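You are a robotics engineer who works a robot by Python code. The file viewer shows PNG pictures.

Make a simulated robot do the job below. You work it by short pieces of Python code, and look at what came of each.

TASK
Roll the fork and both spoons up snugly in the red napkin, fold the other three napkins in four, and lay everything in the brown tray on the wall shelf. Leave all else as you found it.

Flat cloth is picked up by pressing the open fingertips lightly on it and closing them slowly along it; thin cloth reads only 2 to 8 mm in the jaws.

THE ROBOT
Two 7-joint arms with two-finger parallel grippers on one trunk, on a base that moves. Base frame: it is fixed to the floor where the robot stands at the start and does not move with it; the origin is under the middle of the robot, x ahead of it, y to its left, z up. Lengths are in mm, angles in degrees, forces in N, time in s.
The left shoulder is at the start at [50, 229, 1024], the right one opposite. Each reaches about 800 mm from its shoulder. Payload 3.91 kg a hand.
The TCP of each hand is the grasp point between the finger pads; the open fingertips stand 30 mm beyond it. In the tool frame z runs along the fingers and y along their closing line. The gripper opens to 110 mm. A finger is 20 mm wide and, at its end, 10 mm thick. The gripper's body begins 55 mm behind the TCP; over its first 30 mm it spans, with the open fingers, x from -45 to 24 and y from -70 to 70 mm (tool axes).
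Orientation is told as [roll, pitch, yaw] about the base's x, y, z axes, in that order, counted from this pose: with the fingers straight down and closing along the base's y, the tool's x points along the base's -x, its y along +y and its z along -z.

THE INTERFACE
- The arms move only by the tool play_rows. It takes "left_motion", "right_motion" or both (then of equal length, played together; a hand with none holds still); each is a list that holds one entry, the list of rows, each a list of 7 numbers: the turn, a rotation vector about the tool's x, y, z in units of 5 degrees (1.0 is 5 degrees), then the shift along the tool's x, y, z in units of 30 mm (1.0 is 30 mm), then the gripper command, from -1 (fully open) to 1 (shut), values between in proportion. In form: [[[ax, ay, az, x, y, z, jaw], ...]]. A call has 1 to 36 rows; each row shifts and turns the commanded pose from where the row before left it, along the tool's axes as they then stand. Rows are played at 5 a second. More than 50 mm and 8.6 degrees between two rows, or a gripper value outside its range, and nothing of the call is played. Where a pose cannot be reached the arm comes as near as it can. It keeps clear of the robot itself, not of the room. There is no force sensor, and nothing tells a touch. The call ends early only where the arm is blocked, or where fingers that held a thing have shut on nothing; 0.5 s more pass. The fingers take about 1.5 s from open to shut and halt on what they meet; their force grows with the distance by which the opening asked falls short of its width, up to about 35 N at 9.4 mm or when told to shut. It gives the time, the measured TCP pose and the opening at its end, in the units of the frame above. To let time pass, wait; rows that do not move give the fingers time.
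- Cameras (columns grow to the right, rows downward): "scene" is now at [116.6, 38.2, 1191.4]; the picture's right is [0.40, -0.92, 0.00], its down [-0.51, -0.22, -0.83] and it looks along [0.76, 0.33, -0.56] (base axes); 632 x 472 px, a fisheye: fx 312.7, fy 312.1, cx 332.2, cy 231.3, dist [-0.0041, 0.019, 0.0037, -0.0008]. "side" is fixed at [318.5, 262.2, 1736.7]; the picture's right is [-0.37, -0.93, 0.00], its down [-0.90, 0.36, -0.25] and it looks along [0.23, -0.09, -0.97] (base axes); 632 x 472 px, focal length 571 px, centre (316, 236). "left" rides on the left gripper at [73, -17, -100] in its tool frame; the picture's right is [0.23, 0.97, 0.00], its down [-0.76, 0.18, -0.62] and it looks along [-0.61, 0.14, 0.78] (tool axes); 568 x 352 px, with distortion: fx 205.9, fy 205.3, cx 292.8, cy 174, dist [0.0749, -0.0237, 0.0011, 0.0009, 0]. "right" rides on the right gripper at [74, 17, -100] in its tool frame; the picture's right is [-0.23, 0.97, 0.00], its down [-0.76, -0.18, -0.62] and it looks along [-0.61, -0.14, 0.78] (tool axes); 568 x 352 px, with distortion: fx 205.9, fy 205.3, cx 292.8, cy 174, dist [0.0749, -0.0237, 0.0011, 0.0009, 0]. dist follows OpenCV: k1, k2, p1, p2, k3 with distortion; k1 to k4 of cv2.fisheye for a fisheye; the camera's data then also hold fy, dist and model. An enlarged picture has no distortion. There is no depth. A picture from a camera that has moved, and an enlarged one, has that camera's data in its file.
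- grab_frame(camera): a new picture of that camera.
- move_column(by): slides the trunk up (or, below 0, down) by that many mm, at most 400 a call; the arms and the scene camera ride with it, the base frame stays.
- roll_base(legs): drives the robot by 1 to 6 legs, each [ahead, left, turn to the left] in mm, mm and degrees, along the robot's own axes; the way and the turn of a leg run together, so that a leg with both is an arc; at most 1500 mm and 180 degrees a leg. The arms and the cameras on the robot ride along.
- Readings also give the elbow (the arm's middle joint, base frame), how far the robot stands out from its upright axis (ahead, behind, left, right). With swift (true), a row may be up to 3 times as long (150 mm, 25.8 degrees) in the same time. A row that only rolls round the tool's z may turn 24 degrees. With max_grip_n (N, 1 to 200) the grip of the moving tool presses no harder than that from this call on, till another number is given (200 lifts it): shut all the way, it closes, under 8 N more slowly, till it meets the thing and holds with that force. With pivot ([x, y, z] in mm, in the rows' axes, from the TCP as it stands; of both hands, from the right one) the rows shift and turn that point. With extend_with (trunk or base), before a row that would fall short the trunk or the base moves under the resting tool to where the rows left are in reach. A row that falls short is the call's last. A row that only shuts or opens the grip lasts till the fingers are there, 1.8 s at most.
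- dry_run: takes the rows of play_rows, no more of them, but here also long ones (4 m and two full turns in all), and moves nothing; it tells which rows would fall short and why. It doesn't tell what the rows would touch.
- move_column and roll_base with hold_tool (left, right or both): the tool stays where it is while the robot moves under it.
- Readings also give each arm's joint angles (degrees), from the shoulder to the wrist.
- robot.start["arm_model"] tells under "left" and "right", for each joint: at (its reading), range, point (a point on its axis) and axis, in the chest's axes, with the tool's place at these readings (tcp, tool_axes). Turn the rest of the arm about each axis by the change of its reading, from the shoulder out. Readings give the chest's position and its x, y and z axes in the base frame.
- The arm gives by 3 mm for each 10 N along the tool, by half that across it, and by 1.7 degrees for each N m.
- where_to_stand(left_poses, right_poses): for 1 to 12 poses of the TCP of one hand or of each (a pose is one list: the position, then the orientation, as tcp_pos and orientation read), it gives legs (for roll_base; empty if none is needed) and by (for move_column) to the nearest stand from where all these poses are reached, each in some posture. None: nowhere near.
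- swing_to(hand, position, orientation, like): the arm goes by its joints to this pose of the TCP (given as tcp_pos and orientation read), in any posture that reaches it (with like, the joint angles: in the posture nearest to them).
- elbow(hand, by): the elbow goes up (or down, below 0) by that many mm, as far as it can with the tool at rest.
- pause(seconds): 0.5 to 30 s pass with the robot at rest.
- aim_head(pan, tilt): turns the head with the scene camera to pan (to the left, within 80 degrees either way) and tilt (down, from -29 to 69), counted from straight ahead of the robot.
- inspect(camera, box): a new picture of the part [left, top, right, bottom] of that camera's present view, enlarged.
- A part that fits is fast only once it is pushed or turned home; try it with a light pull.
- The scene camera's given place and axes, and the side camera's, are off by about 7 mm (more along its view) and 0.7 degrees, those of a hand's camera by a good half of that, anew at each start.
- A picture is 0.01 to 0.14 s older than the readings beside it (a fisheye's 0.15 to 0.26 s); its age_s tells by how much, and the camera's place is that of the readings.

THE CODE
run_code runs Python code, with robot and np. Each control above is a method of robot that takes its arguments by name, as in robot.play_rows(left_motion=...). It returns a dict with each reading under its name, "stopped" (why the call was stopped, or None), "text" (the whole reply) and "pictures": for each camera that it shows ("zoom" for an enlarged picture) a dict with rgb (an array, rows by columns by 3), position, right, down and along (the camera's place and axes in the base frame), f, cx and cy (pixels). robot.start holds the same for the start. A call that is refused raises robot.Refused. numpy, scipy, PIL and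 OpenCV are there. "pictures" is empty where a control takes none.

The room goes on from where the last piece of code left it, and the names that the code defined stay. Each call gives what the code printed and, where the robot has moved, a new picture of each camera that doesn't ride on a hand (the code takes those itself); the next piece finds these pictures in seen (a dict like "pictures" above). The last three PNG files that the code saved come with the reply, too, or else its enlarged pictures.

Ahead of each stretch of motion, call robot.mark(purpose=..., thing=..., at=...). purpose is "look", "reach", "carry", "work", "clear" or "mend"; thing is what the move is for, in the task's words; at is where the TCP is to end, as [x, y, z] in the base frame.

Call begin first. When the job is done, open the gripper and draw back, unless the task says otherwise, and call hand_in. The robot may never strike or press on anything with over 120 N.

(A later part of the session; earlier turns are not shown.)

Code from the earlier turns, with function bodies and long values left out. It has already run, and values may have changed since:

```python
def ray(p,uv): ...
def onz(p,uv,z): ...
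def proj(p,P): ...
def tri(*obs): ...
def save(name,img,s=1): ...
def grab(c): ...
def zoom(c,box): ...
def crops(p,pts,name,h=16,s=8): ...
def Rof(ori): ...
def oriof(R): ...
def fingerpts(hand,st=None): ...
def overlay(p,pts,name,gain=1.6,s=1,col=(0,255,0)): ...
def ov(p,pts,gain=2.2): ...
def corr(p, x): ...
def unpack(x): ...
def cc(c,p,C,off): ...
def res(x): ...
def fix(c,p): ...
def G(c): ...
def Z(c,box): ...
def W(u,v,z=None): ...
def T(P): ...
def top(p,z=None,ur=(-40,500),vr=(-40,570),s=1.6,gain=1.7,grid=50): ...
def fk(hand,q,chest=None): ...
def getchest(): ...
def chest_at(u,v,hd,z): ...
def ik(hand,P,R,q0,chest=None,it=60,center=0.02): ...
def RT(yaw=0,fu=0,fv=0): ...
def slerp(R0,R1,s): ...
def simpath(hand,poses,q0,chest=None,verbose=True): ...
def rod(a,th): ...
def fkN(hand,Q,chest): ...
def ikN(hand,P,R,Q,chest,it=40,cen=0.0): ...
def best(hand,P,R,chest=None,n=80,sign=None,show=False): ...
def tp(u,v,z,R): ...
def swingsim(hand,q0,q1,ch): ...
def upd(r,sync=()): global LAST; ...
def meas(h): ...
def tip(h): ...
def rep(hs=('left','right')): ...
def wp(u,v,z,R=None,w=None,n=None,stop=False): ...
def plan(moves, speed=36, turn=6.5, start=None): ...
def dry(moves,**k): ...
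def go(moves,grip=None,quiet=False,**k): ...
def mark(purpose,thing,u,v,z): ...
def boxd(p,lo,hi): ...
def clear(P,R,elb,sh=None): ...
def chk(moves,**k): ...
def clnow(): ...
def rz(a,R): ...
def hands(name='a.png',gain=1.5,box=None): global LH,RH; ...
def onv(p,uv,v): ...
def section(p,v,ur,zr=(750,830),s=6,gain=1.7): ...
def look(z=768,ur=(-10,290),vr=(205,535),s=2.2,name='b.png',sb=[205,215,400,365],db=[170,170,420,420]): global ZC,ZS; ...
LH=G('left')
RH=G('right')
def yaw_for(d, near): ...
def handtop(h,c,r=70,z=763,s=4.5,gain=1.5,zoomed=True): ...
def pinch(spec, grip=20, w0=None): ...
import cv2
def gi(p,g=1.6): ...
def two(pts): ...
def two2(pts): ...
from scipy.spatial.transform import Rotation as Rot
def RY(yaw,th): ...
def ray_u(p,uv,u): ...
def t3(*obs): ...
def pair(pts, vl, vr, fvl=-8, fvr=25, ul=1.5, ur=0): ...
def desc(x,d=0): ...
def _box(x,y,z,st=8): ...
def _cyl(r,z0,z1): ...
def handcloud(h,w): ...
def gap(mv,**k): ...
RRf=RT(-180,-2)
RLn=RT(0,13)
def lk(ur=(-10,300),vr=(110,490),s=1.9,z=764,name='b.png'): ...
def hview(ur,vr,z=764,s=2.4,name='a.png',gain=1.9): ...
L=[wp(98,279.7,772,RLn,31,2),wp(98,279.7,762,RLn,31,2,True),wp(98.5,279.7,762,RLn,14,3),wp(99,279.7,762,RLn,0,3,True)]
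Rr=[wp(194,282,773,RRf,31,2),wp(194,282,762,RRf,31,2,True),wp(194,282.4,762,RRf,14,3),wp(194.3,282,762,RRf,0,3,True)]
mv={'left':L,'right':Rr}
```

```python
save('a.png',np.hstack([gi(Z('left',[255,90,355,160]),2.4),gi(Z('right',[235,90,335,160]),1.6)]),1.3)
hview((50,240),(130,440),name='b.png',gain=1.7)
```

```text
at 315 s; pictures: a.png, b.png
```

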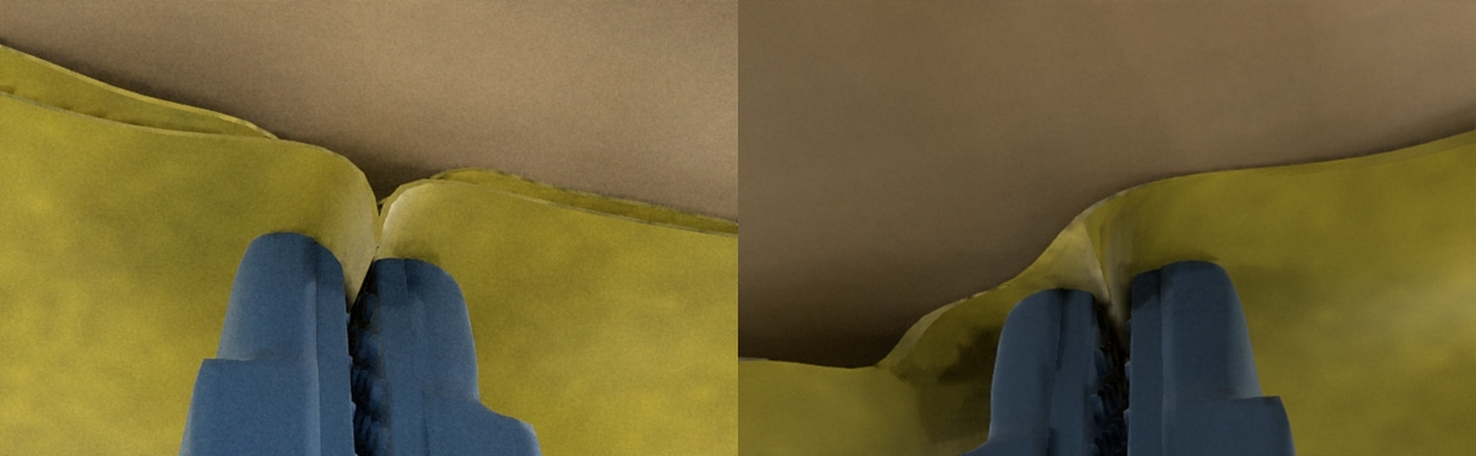

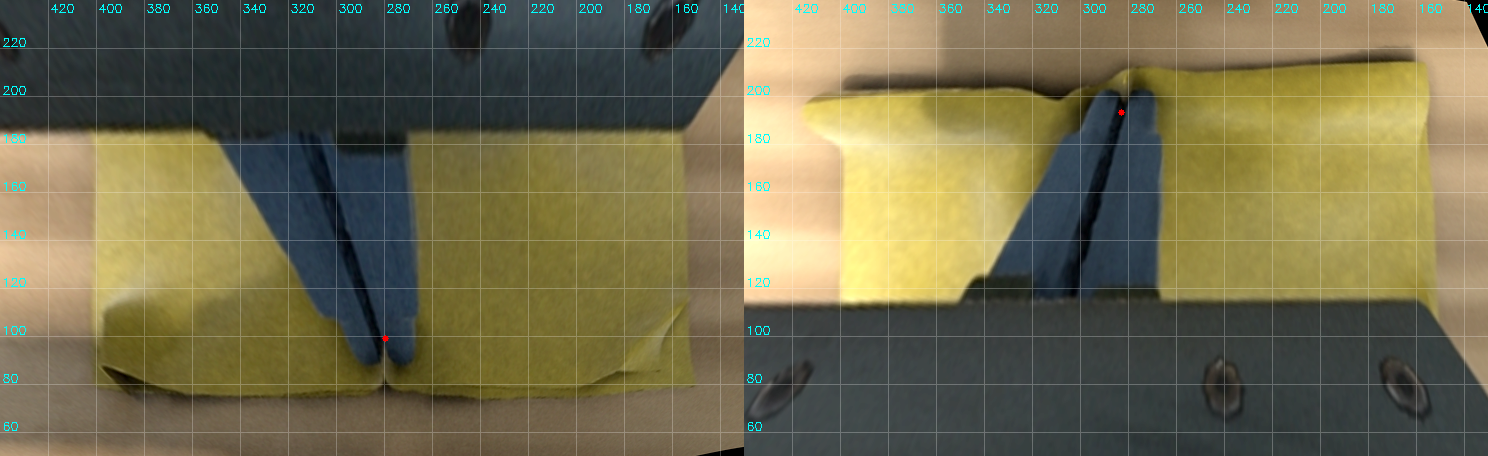

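```python
mark('work','yellow napkin',102,280,790)
go({'left':[wp(102,279.7,789,RLn,None,3,True)],'right':[wp(197.5,282,788,RRf,None,3,True)]},grip=25)
save('a.png',np.hstack([gi(Z('left',[215,50,395,170]),2.4),gi(Z('right',[195,50,375,170]),1.6)]),1.3)
```

```text
left tip [101.9 279.9 790.3] meas-cmd [-0.2  0.   1.3] dR 0.4 w 2.0 q [  64.   11. -100.   97.   49.  -80.   93.] elb [  36.  573. 1067.]
right tip [195.8 282.5 788.3] meas-cmd [-1.5  0.5  0.3] dR 0.5 w 2.6 q [  79.    8. -112.   68.  -90.   65.   62.] elb [  64.   51. 1138.]
t 316.4 stopped None chest [-288.8  303.  1204.1]
at 316 s; pictures: scene, side, a.png
```

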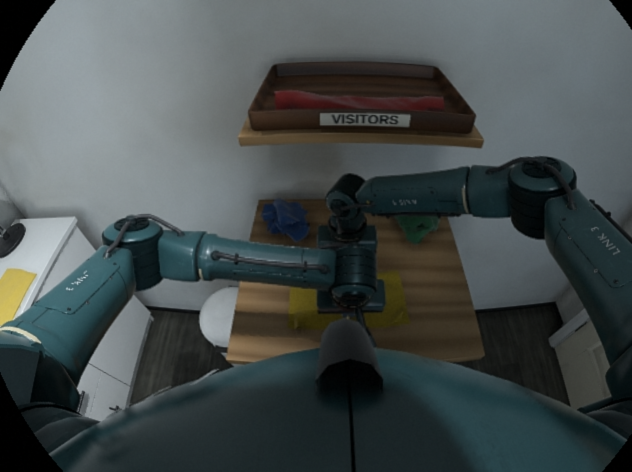

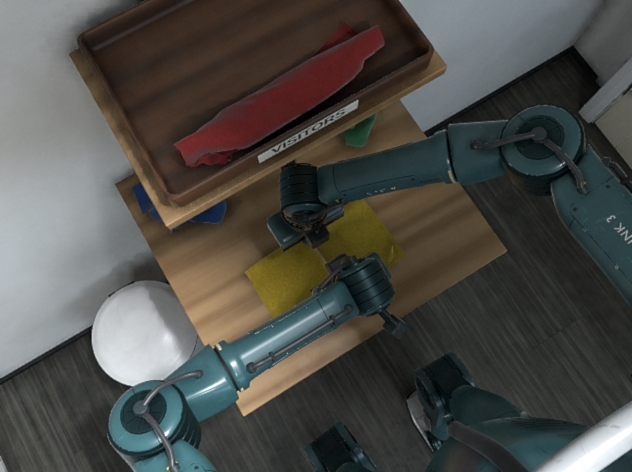

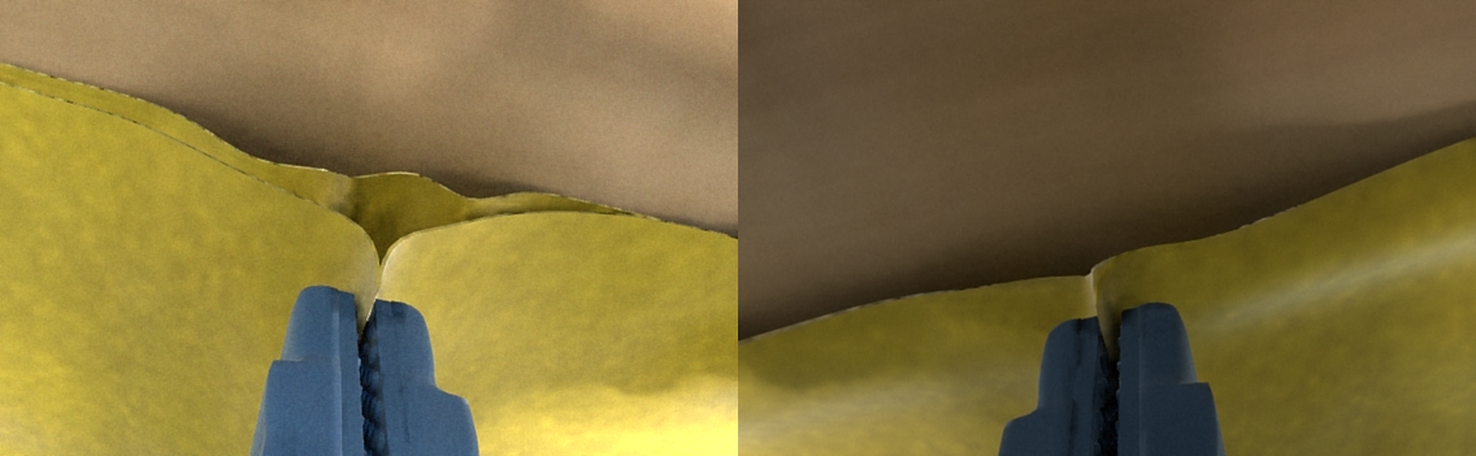

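```python
mark('mend','yellow napkin',80,280,782)
L=[wp(110,279.7,782,RT(0,14),None,2),wp(111,279.7,767,RT(0,14),None,2,True),wp(111,279.7,766,RT(0,14),22,2),wp(106,279.7,785,RT(0,13),32,2),wp(76,279.7,783,RT(0,3),36,3,True)]
Rr=[wp(202,282,782,RRf,None,2),wp(203,282,769,RRf,None,2,True),wp(203,282,769,RRf,None,2),wp(203,282,769,RRf,None,2),wp(203,282,769,RRf,None,3,True)]
mv={'left':L,'right':Rr}
gap(mv)
go(mv,grip=25)
save('a.png',np.hstack([gi(Z('left',[215,50,395,190]),2.4),gi(Z('right',[195,50,375,170]),1.6)]),1.3)
save('b.png',handtop('left',(90,280),r=50,z=764,s=7,gain=2.2))
```

```text
hand gap [26, 25, 25, 25, 25, 25, 26, 29, 33, 39, 40]
left tip [ 75.9 280.2 784.1] meas-cmd [-0.1  0.3  1.1] dR 0.3 w 35.1 q [ 62.  11. -96.  94.  58. -82.  88.] elb [  32.  573. 1058.]
right tip [201.5 282.3 769.9] meas-cmd [-1.3  0.3  0.9] dR 0.4 w 2.6 q [  77.    7. -112.   64.  -90.   64.   60.] elb [  63.   58. 1126.]
t 319.3 stopped None chest [-288.7  303.1 1204.2]
at 319 s; pictures: scene, side, a.png, b.png
```

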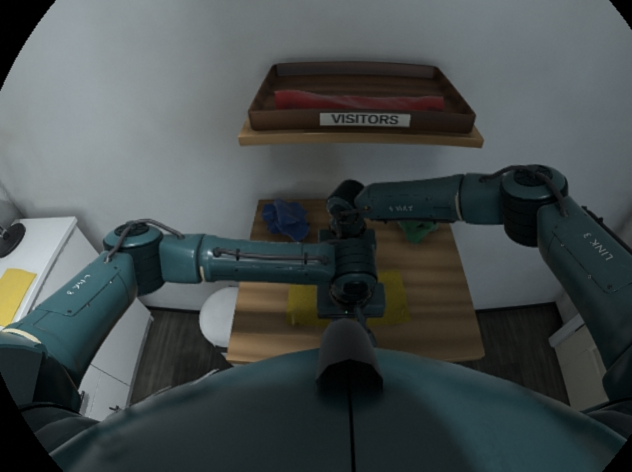

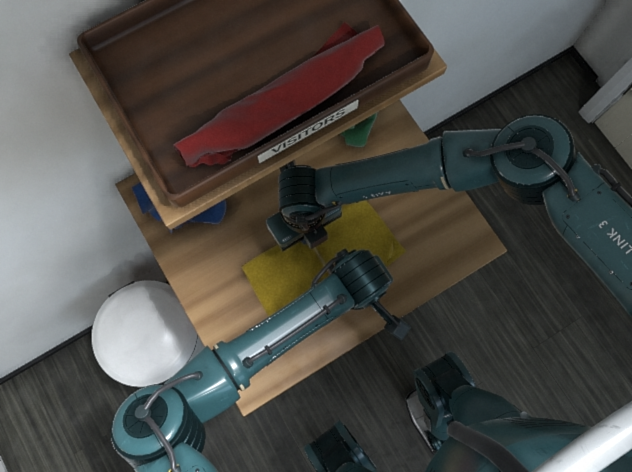

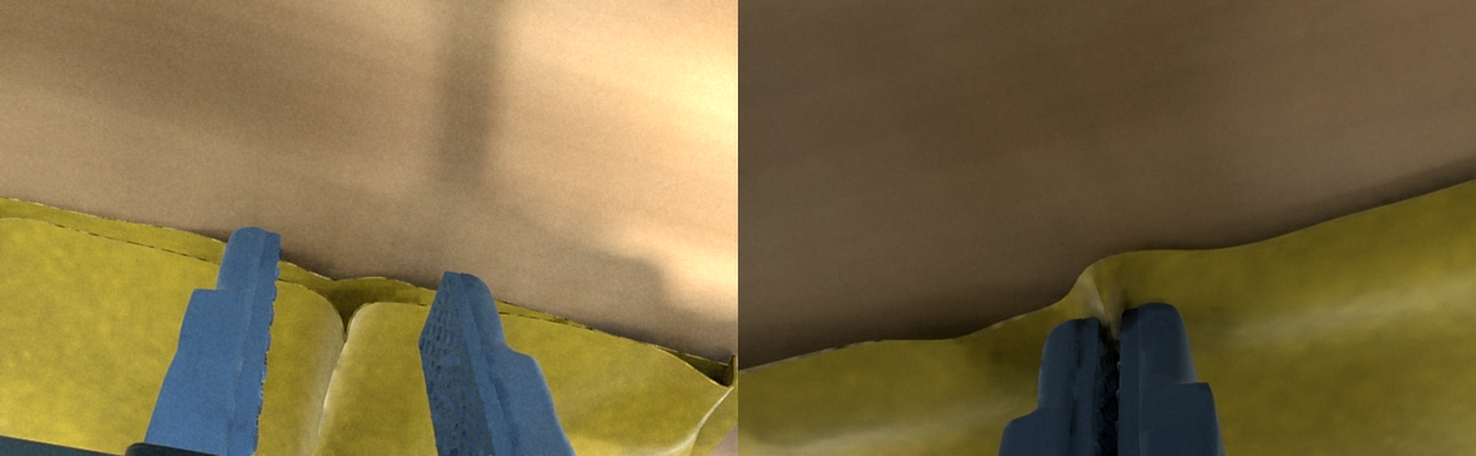

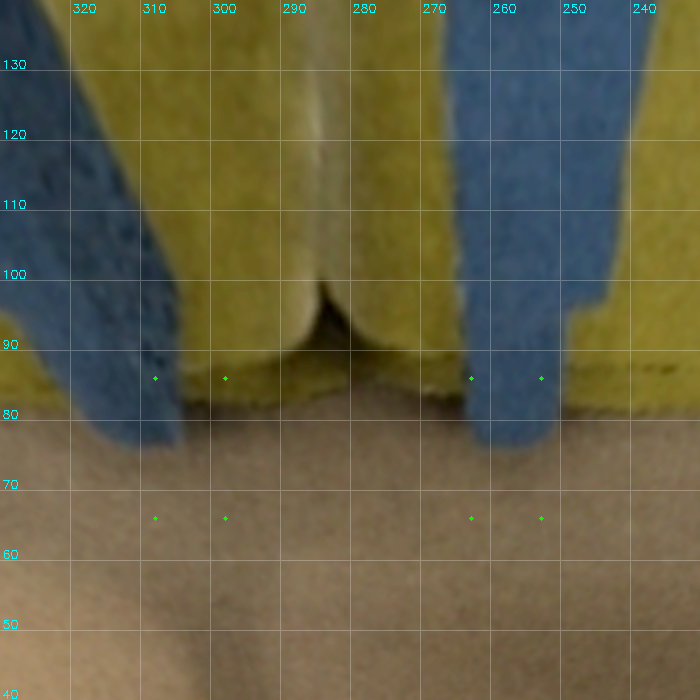

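```python
mark('mend','yellow napkin',76,281,761)
R3=RT(0,-3)
L=[wp(75.8,280.5,770,R3,36,2),wp(75.8,280.5,760,R3,36,2,True)]
gap({'left':L})
go({'left':L},grip=25)
save('a.png',gi(Z('left',[240,100,370,190]),2.6),2)
```

```text
hand gap [29, 19, 19, 18]
left tip [ 75.3 280.7 762.8] meas-cmd [-0.5  0.2  2.8] dR 0.1 w 35.1 q [ 60.  10. -96.  88.  64. -79.  81.] elb [  27.  567. 1051.]
t 320.4 stopped None chest [-288.8  303.2 1204.9]
at 320 s; pictures: scene, side, a.png
```

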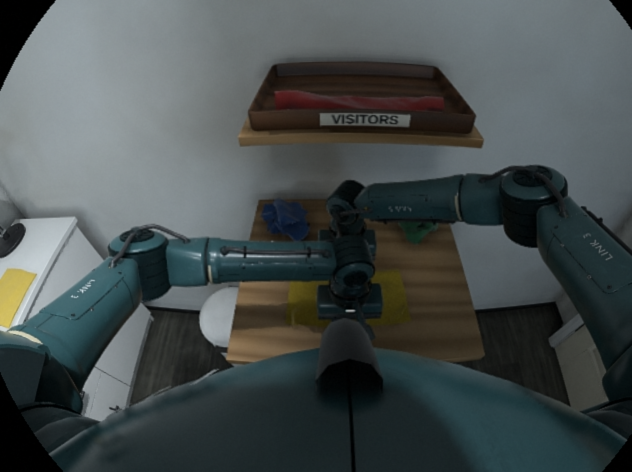

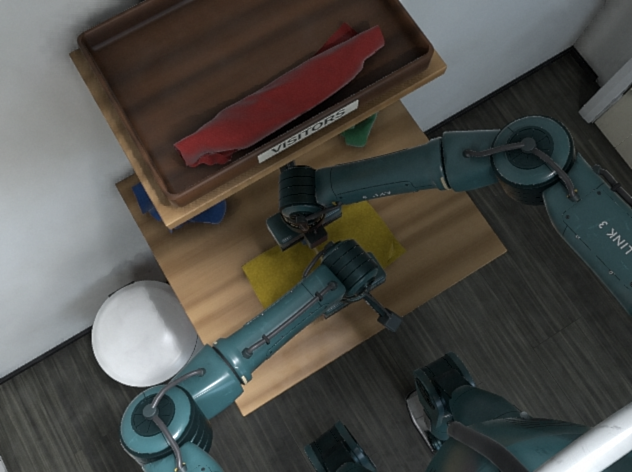

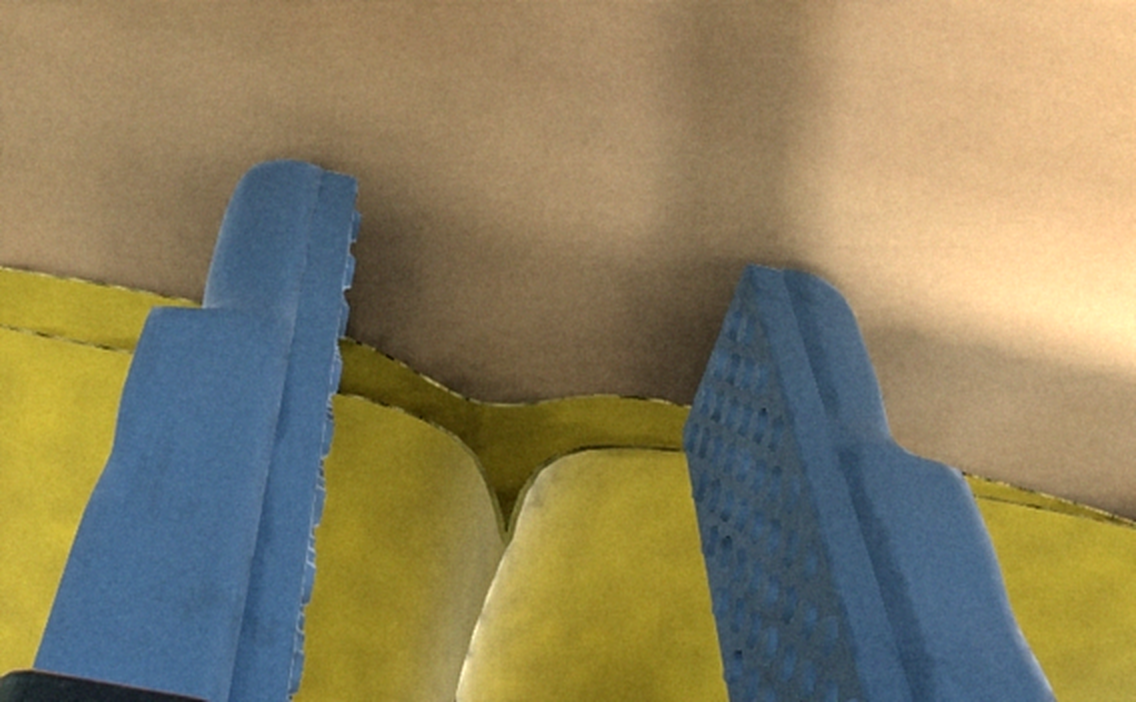

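```python
L=[wp(77,280.5,760,R3,16,3),wp(78,280.5,760,R3,0,3,True)]
go({'left':L},grip=25)
save('a.png',gi(Z('left',[240,100,370,190]),2.6),2)
```

```text
left tip [ 77.3 280.  762.6] meas-cmd [-0.7 -0.4  2.6] dR 0.2 w 1.7 q [ 60.  10. -96.  87.  64. -79.  81.] elb [  28.  567. 1050.]
t 323.2 stopped None chest [-289.   303.1 1204.8]
at 323 s; pictures: scene, side, a.png
```

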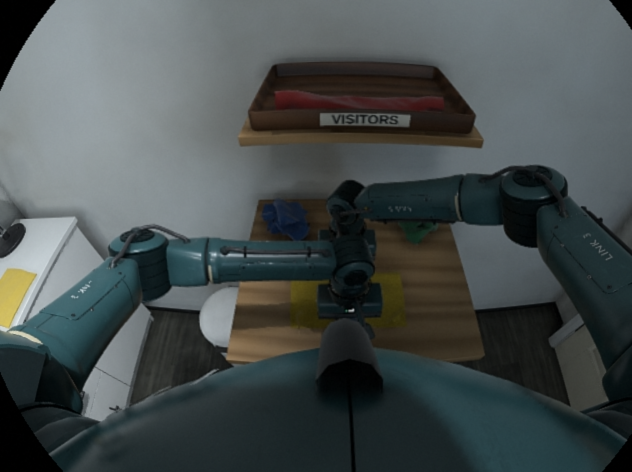

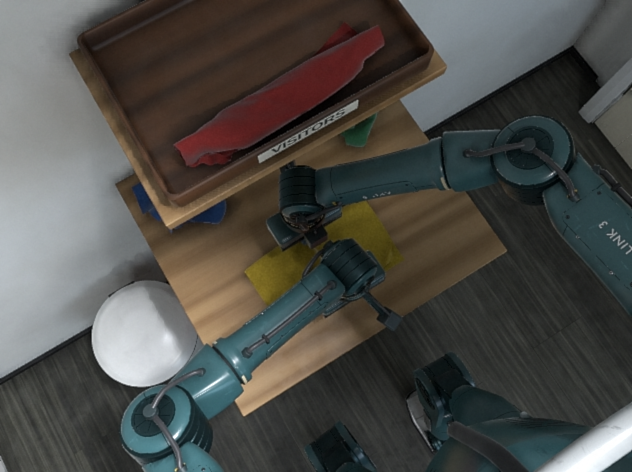

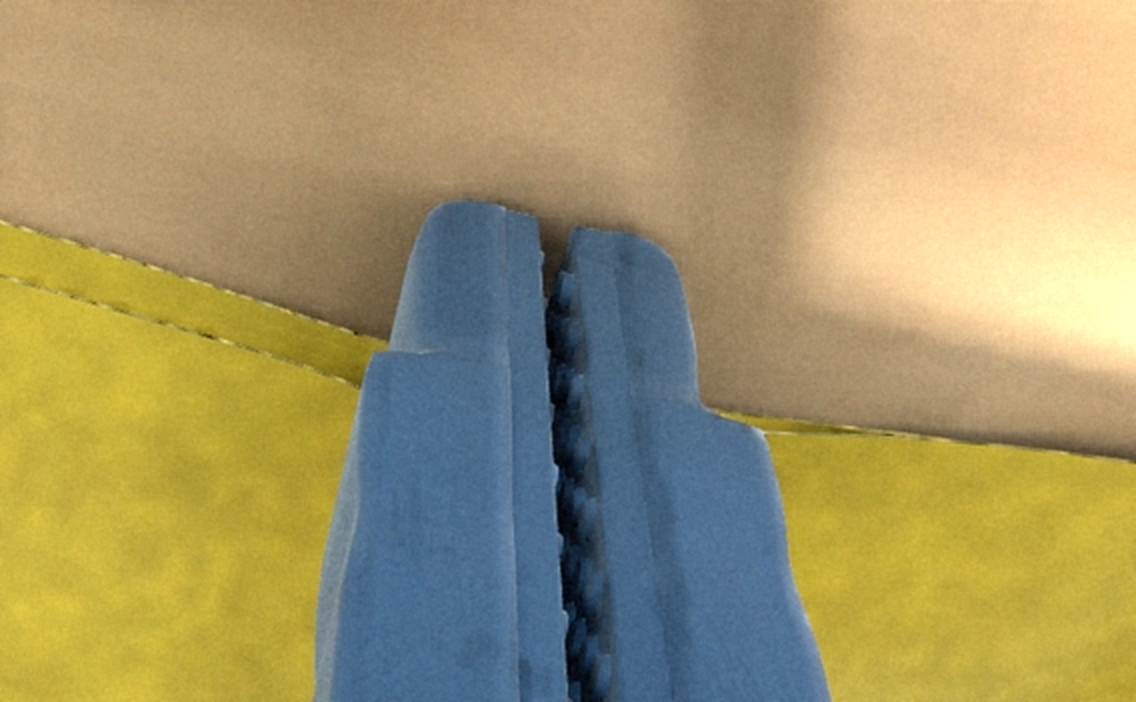

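```python
VAX=np.array(W(0,1,0))-np.array(W(0,0,0))
def lean(R,fu): return Rot.from_rotvec(-np.radians(fu)*VAX).as_matrix()@R
def ridge(pts,d,w=None):
    # (uc,vc,z,phi,fu,lam,n,stop)
    L=[];Rr=[]
    for (uc,vc,z,phi,fu,lam,n,st) in pts:
        e=np.array([np.cos(np.radians(phi)),np.sin(np.radians(phi))])*d/2
        L.append(wp(uc-e[0],vc-e[1],z-0.7,lean(RY(phi,-lam),fu),w,n,st))
        Rr.append(wp(uc+e[0]+1,vc+e[1],z,lean(RY(-180+phi,-lam),fu),w,n,st))
    return {'left':L,'right':Rr}
D=123
pts=[(135,281,792,0,3,2,3,False),(115,281,850,0,10,3,3,False),(105,281,912,-6,13,4,3,True)]
mv1=ridge(pts,D)
gap(mv1);r=chk(mv1)
ch=getchest()
for (uc,vc,z,fu) in [(438,179,1255,60),(438,179,1255,50),(380,179,1200,45),(308,179,1140,25),(308,179,1140,35),(300,179,1315,55),(150,179,1300,40)]:
    m=ridge([(uc,vc,z,-90,fu,5,1,False)],D)
    out=[]
    for h,sg in (('left',-1),('right',1)):
        w_=m[h][0]
        print(h,(uc,vc,z,fu),end=' ')
        P_,R_=(w_['P'],w_['R']) if isinstance(w_,dict) else w_[:2]
        print(best(h,P_,R_,sign=sg))
```

```text
hand gap [22, 28, 34, 37, 38, 39, 40, 41, 42]
left min shelf clearance 125 at row 0 of 9 end 140 margin 19 err 0.0 q [ 74.  12. -94. 120.  57. -96. 101.] elb [  56.  580. 1121.]
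right min shelf clearance 20 at row 5 of 9 end 21 margin 30 err 0.0 q [  95.   18. -109.   99.  -98.   70.   89.] elb [  62.   -4. 1223.]
9 rows; every row is in reach
left (438, 179, 1255, 60) Traceback (most recent call last):
  File "code135", line 22, in <module>
    P_,R_=(w_['P'],w_['R']) if isinstance(w_,dict) else w_[:2]
           ~~^^^^^
KeyError: 'P'
at 323 s; pictures: scene, side
```

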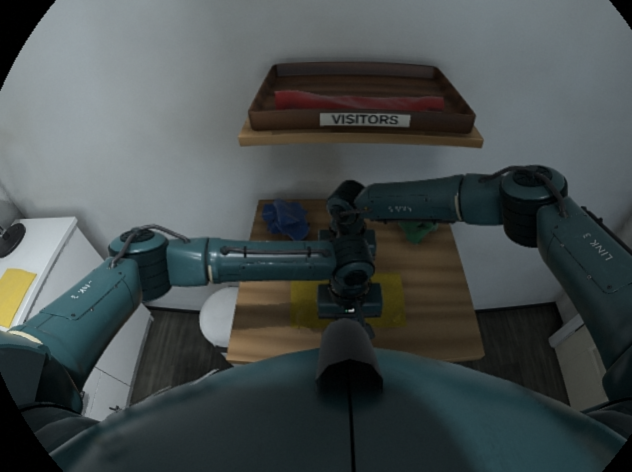

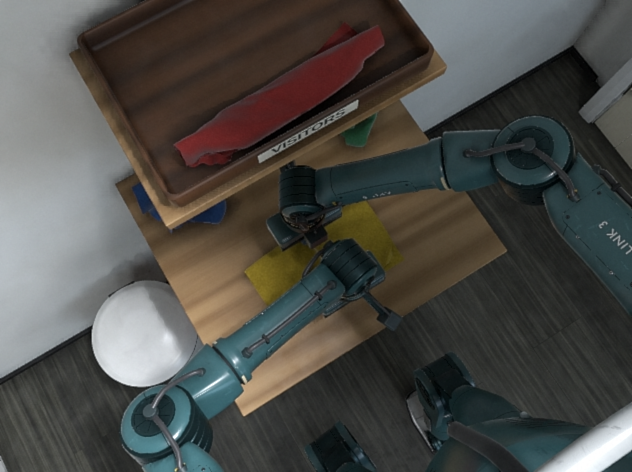

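```python
print(w_.keys())
def ridgepose(uc,vc,z,phi,fu,lam,d):
    e=np.array([np.cos(np.radians(phi)),np.sin(np.radians(phi))])*d/2
    return {'left':tp(uc-e[0],vc-e[1],z,lean(RY(phi,-lam),fu)),'right':tp(uc+e[0],vc+e[1],z,lean(RY(-180+phi,-lam),fu))}
np.set_printoptions(suppress=True,precision=0,linewidth=200)
for (uc,vc,z,fu) in [(438,179,1255,60),(438,179,1255,50),(380,179,1200,45),(308,179,1140,25),(308,179,1140,35),(300,179,1315,55),(150,179,1300,40),(100,250,950,15)]:
    m=ridgepose(uc,vc,z,-90,fu,5,D)
    for h,sg in (('left',-1),('right',1)):
        print(h,(uc,vc,z,fu),best(h,*m[h],sign=sg))
np.set_printoptions(precision=1)
```

```text
dict_keys(['t', 'R', 'w', 'n', 'stop'])
left (438, 179, 1255, 60) (array([108.,  -7., -90.,  44.,  59., -60., -33.]), np.float64(16.28171593906663))
right (438, 179, 1255, 60) (array([ 103.,   33.,  -81.,   74., -121.,   60.,  134.]), np.float64(38.23137002562737))
left (438, 179, 1255, 50) (array([110., -18., -87.,  18.,  73., -64., -52.]), np.float64(4.971585613354534))
right (438, 179, 1255, 50) (array([ 103.,   27.,  -75.,   62., -114.,   70.,  124.]), np.float64(45.37158485405409))
left (380, 179, 1200, 45) (array([108.,  -2., -89.,  55.,  69., -72., -31.]), np.float64(20.73682225531921))
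right (380, 179, 1200, 45) (array([  99.,   37.,  -76.,   82., -114.,   74.,  134.]), np.float64(38.18154671951709))
left (308, 179, 1140, 25) (array([106.,  -0., -90.,  61.,  85., -81., -29.]), np.float64(22.659522608230176))
right (308, 179, 1140, 25) (array([111.,  39., -97.,  86., -89.,  77., 137.]), np.float64(35.354798194204136))
left (308, 179, 1140, 35) (array([105.,   4., -90.,  73.,  73., -79., -20.]), np.float64(26.523632054503203))
right (308, 179, 1140, 35) (array([  91.,   43.,  -71.,   96., -111.,   84.,  140.]), np.float64(30.847316176346823))
left (300, 179, 1315, 55) (array([123.,   4., -90.,  75.,  71., -78., -19.]), np.float64(27.112408954667856))
right (300, 179, 1315, 55) (array([ 112.,   44.,  -75.,   98., -111.,   81.,  142.]), np.float64(30.087381316673742))
left (150, 179, 1300, 40) (array([138.,   8., -92.,  92.,  99., -84.,  -6.]), np.float64(30.883049361396623))
right (150, 179, 1300, 40) (array([141.,  52., -95., 115., -80.,  86., 152.]), np.float64(19.56781818171862))
left (100, 250, 950, 15) (array([ 111.,   15., -118.,  118.,   81.,  -59.,   14.]), np.float64(26.34818022282343))
right (100, 250, 950, 15) (array([  54.,   39.,  -60.,  129., -124.,  102.,  165.]), np.float64(7.454310887894735))
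at 323 s; pictures: none, as the robot has not moved
```

```python
mark('work','yellow napkin',45,290,920)
pts=[(135,281,792,0,3,2,3,False),(114,281,850,0,10,3,3,False),(100,279,915,-10,13,4,3,False),(92,270,945,-35,14,5,3,True)]
mv1=ridge(pts,D)
gap(mv1);r=chk(mv1)
if 'every row is in reach' in r['text']:
    go(mv1,grip=25)
    hands('h.png',gain=1.7)
    save('a.png',gi(Z('scene',[280,230,440,370]),1.9),1.6)
```

```text
hand gap [22, 28, 34, 37, 38, 39, 40, 42, 42, 40, 41, 44, 46]
left min shelf clearance 125 at row 0 of 13 end 150 margin 17 err 0.0 q [ 83.  17. -96. 127.  62. -92.  75.] elb [  60.  604. 1168.]
right min shelf clearance 5 at row 10 of 13 end 9 margin 30 err 0.0 q [  98.   29. -107.  111.  -98.   71.  118.] elb [  40.  -60. 1237.]
13 rows; every row is in reach
left tip [ 40.9 305.5 945.6] meas-cmd [-0.8  0.   1.3] dR 0.4 w 1.7 q [ 81.  17. -94. 127.  62. -94.  75.] elb [  60.  603. 1157.]
right tip [142.6 234.7 945.7] meas-cmd [-0.6 -0.2  0.7] dR 0.5 w 2.0 q [  99.   29. -108.  111.  -97.   70.  118.] elb [  40.  -60. 1242.]
t 326.3 stopped None chest [-288.6  303.1 1204.8]
at 327 s; pictures: scene, side, h.png, a.png
```

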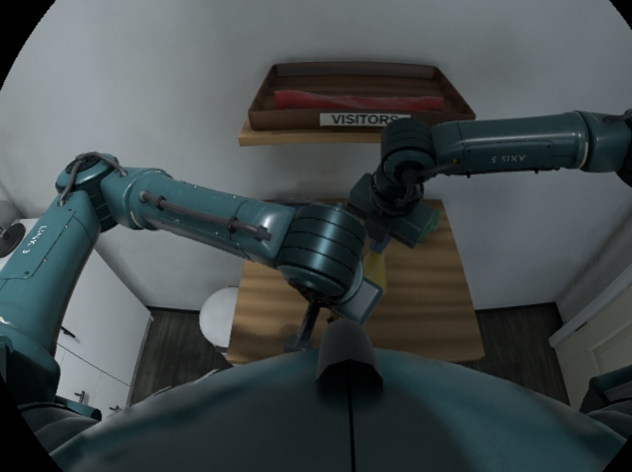

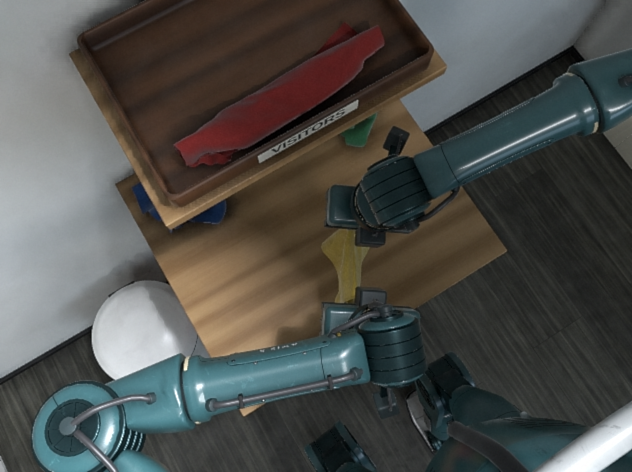

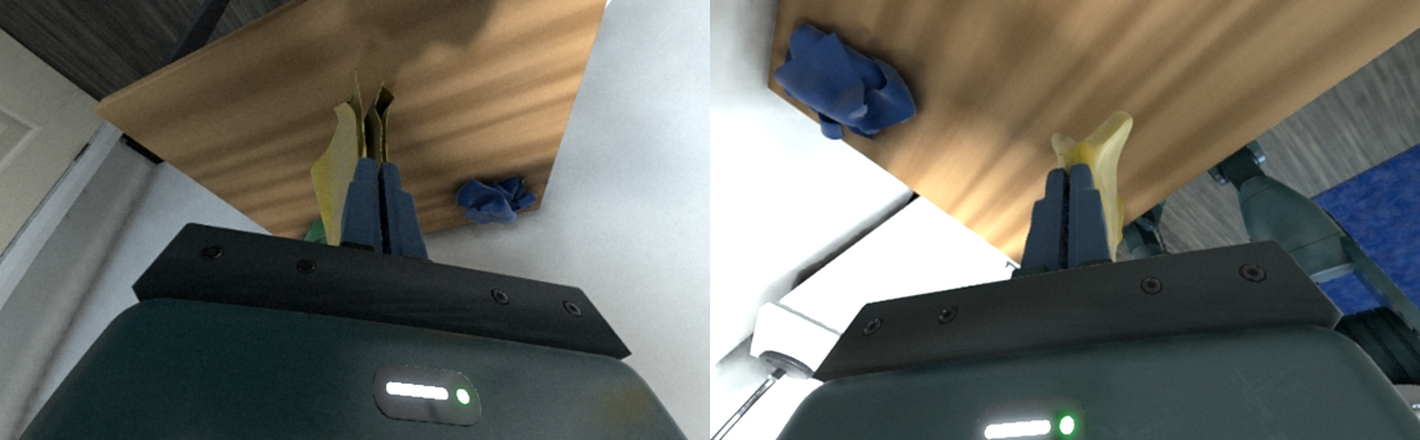

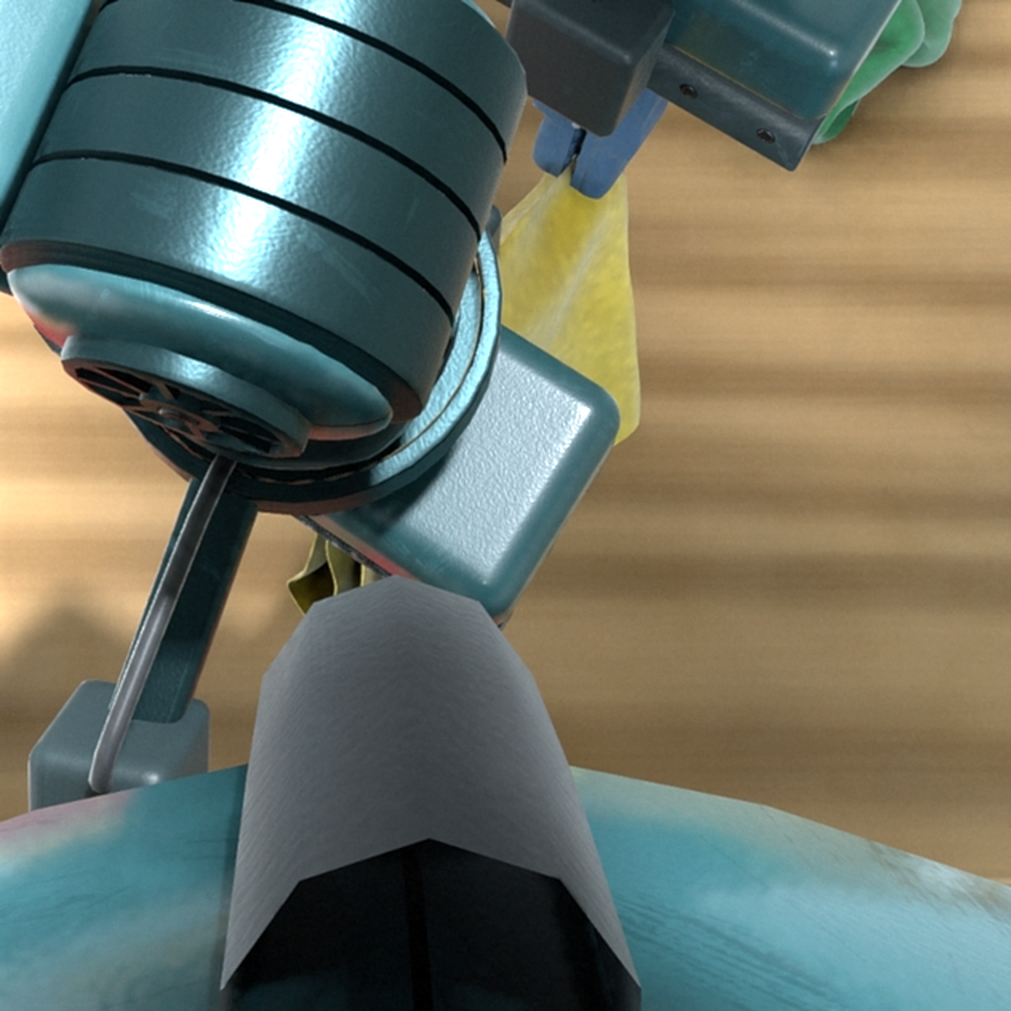

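```python
import io,contextlib,re
def run(mv,grip=None,mincl=12,mingap=10,minmg=5,do=True,**k):
    g=gap(mv,**k)
    b=io.StringIO()
    with contextlib.redirect_stdout(b): r=chk(mv,**k)
    s=b.getvalue(); print(s,end='')
    cl=[int(x) for x in re.findall(r'clearance (-?\d+)',s)]; mg=[int(x) for x in re.findall(r'margin (-?\d+)',s)]
    ok='every row is in reach' in r['text'] and min(cl)>=mincl and g>=mingap and min(mg)>=minmg
    if ok and do: go(mv,grip=grip,**k)
    elif not ok: print('NOT RUN')
    return ok
mark('carry','yellow napkin',420,240,1285)
pts=[(75,255,1000,-55,15,5,3,False),(80,225,1150,-72,22,5,5,False),(125,192,1285,-86,38,5,5,False),(260,180,1322,-90,52,5,5,False),(370,179,1308,-90,58,5,4,False),(420,179,1280,-90,60,5,3,True)]
mv=ridge(pts,D)
if run(mv,grip=25):
    hands('h.png',gain=1.7)
    save('a.png',gi(Z('scene',[310,0,480,140]),2.0),1.8)
```

```text
hand gap [43, 43, 46, 49, 49, 48, 46, 46, 46, 46, 46, 46, 45, 45, 45, 45, 45, 45, 45, 45, 45, 45, 45, 45, 45]
left min shelf clearance 101 at row 24 of 25 end 101 margin 13 err 0.0 q [112.  -5. -91.  48.  61. -63. -32.] elb [  46.  487. 1318.]
right min shelf clearance 20 at row 0 of 25 end 102 margin 16 err 0.0 q [ 115.   35.  -95.   76. -111.   56.  138.] elb [   5.  -85. 1314.]
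25 rows; every row is in reach
left tip [ 420.5  240.  1280. ] meas-cmd [ 0.5 -0.7  0.7] dR 0.3 w 1.7 q [110.  -5. -87.  47.  58. -65. -33.] elb [  49.  484. 1311.]
right tip [ 421.7  116.9 1279.3] meas-cmd [ 0.7 -0.6 -0.6] dR 0.1 w 2.0 q [ 114.   35.  -95.   76. -111.   56.  138.] elb [   6.  -85. 1314.]
t 332.8 stopped None chest [-288.7  303.  1205. ]
at 333 s; pictures: scene, side, h.png, a.png
```

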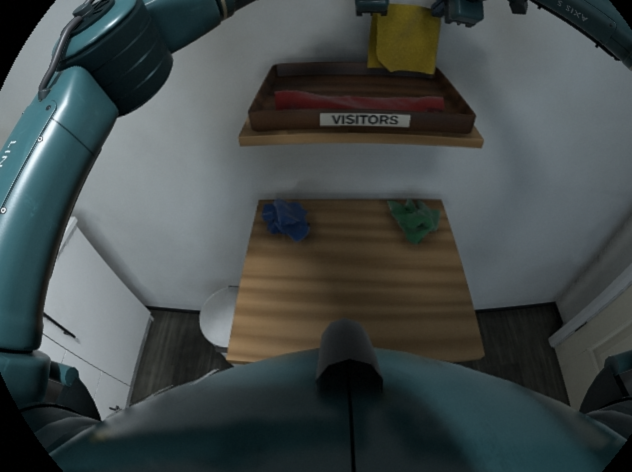

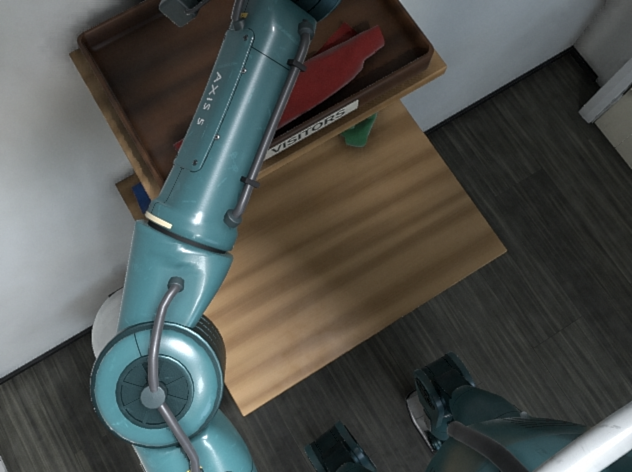

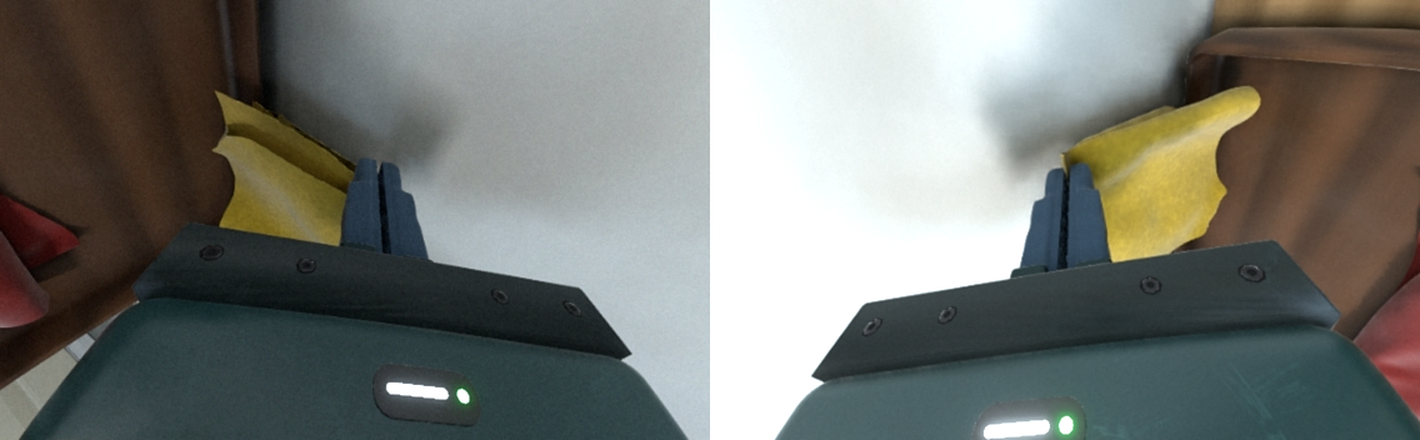

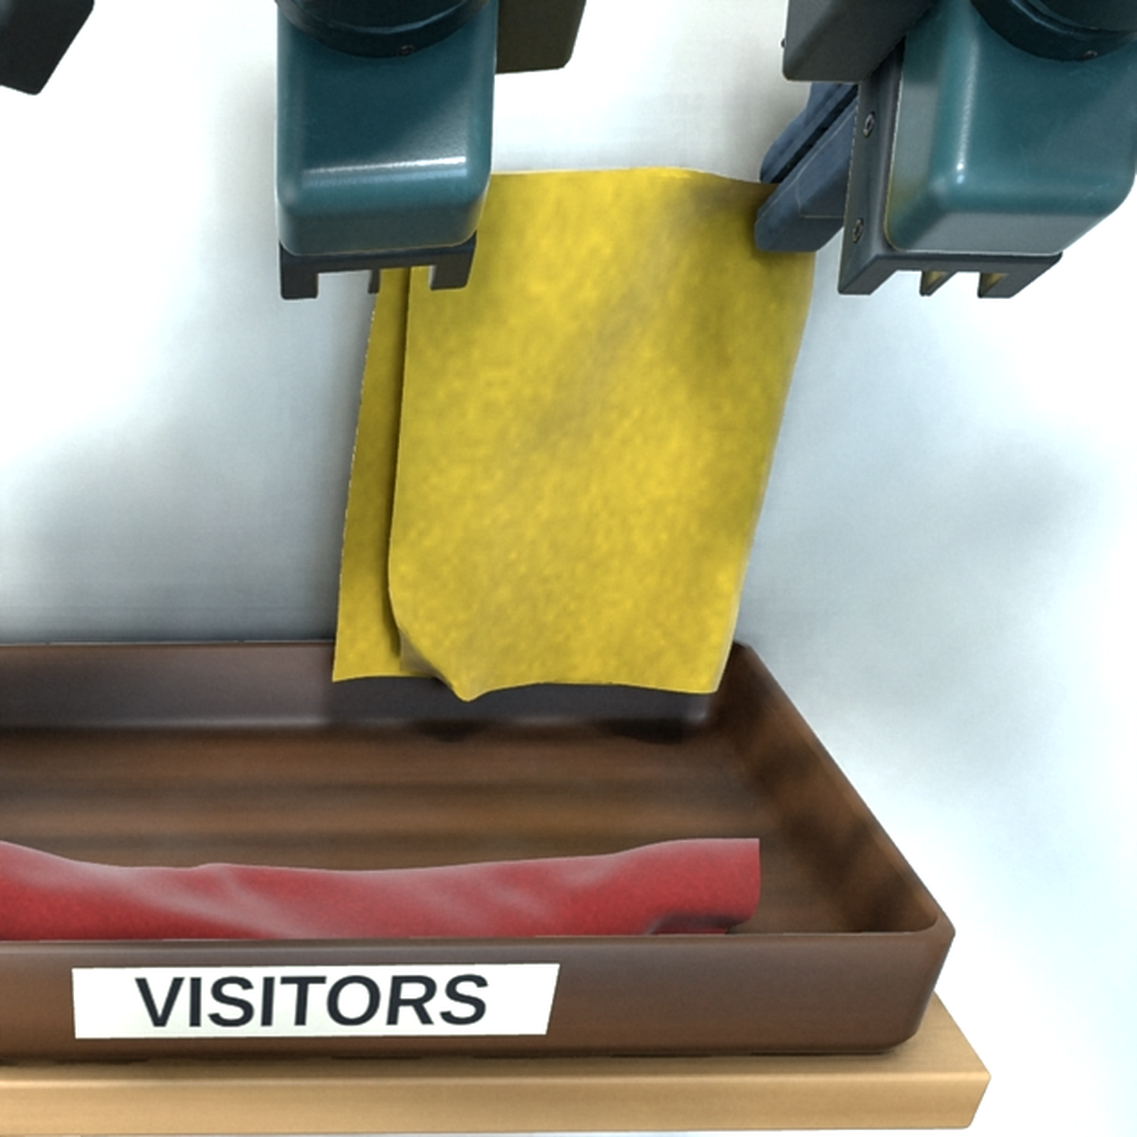

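```python
ZC=Z('scene',[310,0,480,140])
print(t3((ZC,(333/1.8,680/1.8)),(LH,(216/1.25,91/1.25))), t3((ZC,(718/1.8,692/1.8)),(RH,(548/1.25,97/1.25))))
ZL=Z('left',[150,40,310,200]); ZR=Z('right',[270,20,470,180])
save('a.png',np.hstack([top(ZL,1156,(370,480),(90,290),s=3.6,gain=2.2,grid=10),top(ZR,1156,(370,480),(70,270),s=3.6,gain=1.6,grid=10)]))
```

```text
(array([ 415.1,  242.3, 1155.4]), array([2.1, 2.1])) (array([ 399.5,  114.9, 1154.4]), array([0.4, 0.4]))
at 333 s; pictures: a.png
```

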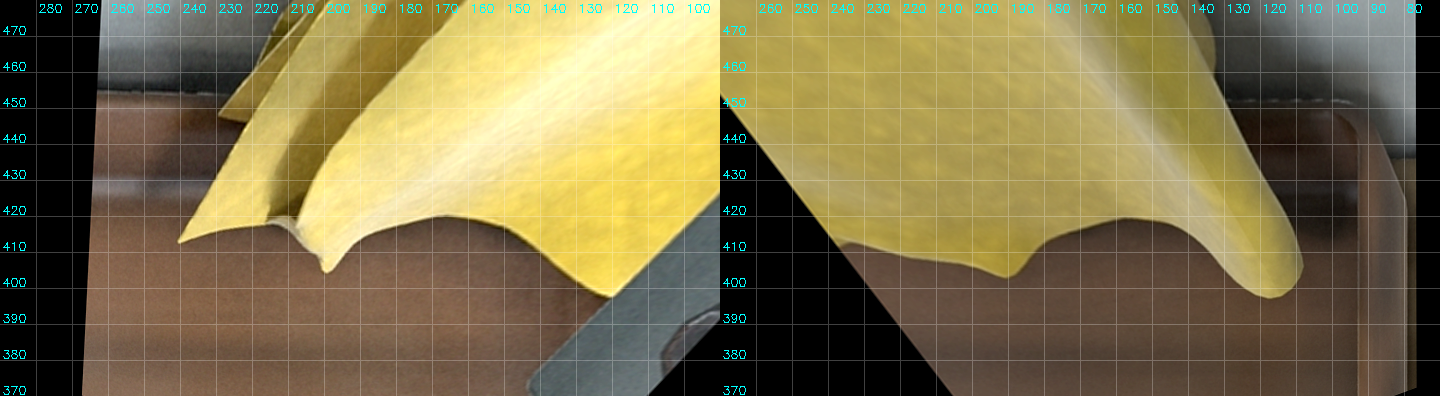

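```python
mark('carry','yellow napkin',322,241,1141)
pts=[(411,179,1274,-90,60,5,1,False),(420,179,1261,-90,60,5,2,False),(444,179,1256,-90,62,5,2,True),(432,179,1241,-90,59,5,2,False),(398,179,1207,-90,48,5,3,False),(356,179,1168,-90,34,5,3,False),(323,179,1141,-90,22,5,3,True)]
mv=ridge(pts,D)
if run(mv,grip=25):
    hands('h.png',gain=1.7)
    save('a.png',gi(Z('scene',[310,10,480,140]),2.0),1.8)
```

```text
hand gap [45, 45, 45, 45, 45, 45, 45, 45, 45, 45, 45, 45, 45, 45, 45, 45]
left min shelf clearance 32 at row 15 of 16 end 32 margin 16 err 0.0 q [102.  -4. -81.  50.  79. -87. -36.] elb [  61.  490. 1272.]
right min shelf clearance 33 at row 15 of 16 end 33 margin 32 err 0.0 q [110.  35. -95.  78. -87.  80. 132.] elb [  12.  -88. 1291.]
16 rows; every row is in reach
left tip [ 323.3  240.4 1141.1] meas-cmd [ 0.4 -0.   0.9] dR 0.3 w 1.7 q [103.  -5. -82.  49.  81. -86. -37.] elb [  60.  488. 1275.]
right tip [ 323.   117.9 1140.6] meas-cmd [-0.9  0.3 -0.4] dR 0.4 w 2.0 q [110.  36. -96.  78. -86.  80. 132.] elb [  12.  -88. 1291.]
t 336.7 stopped None chest [-288.7  303.3 1204.3]
at 337 s; pictures: scene, side, h.png, a.png
```

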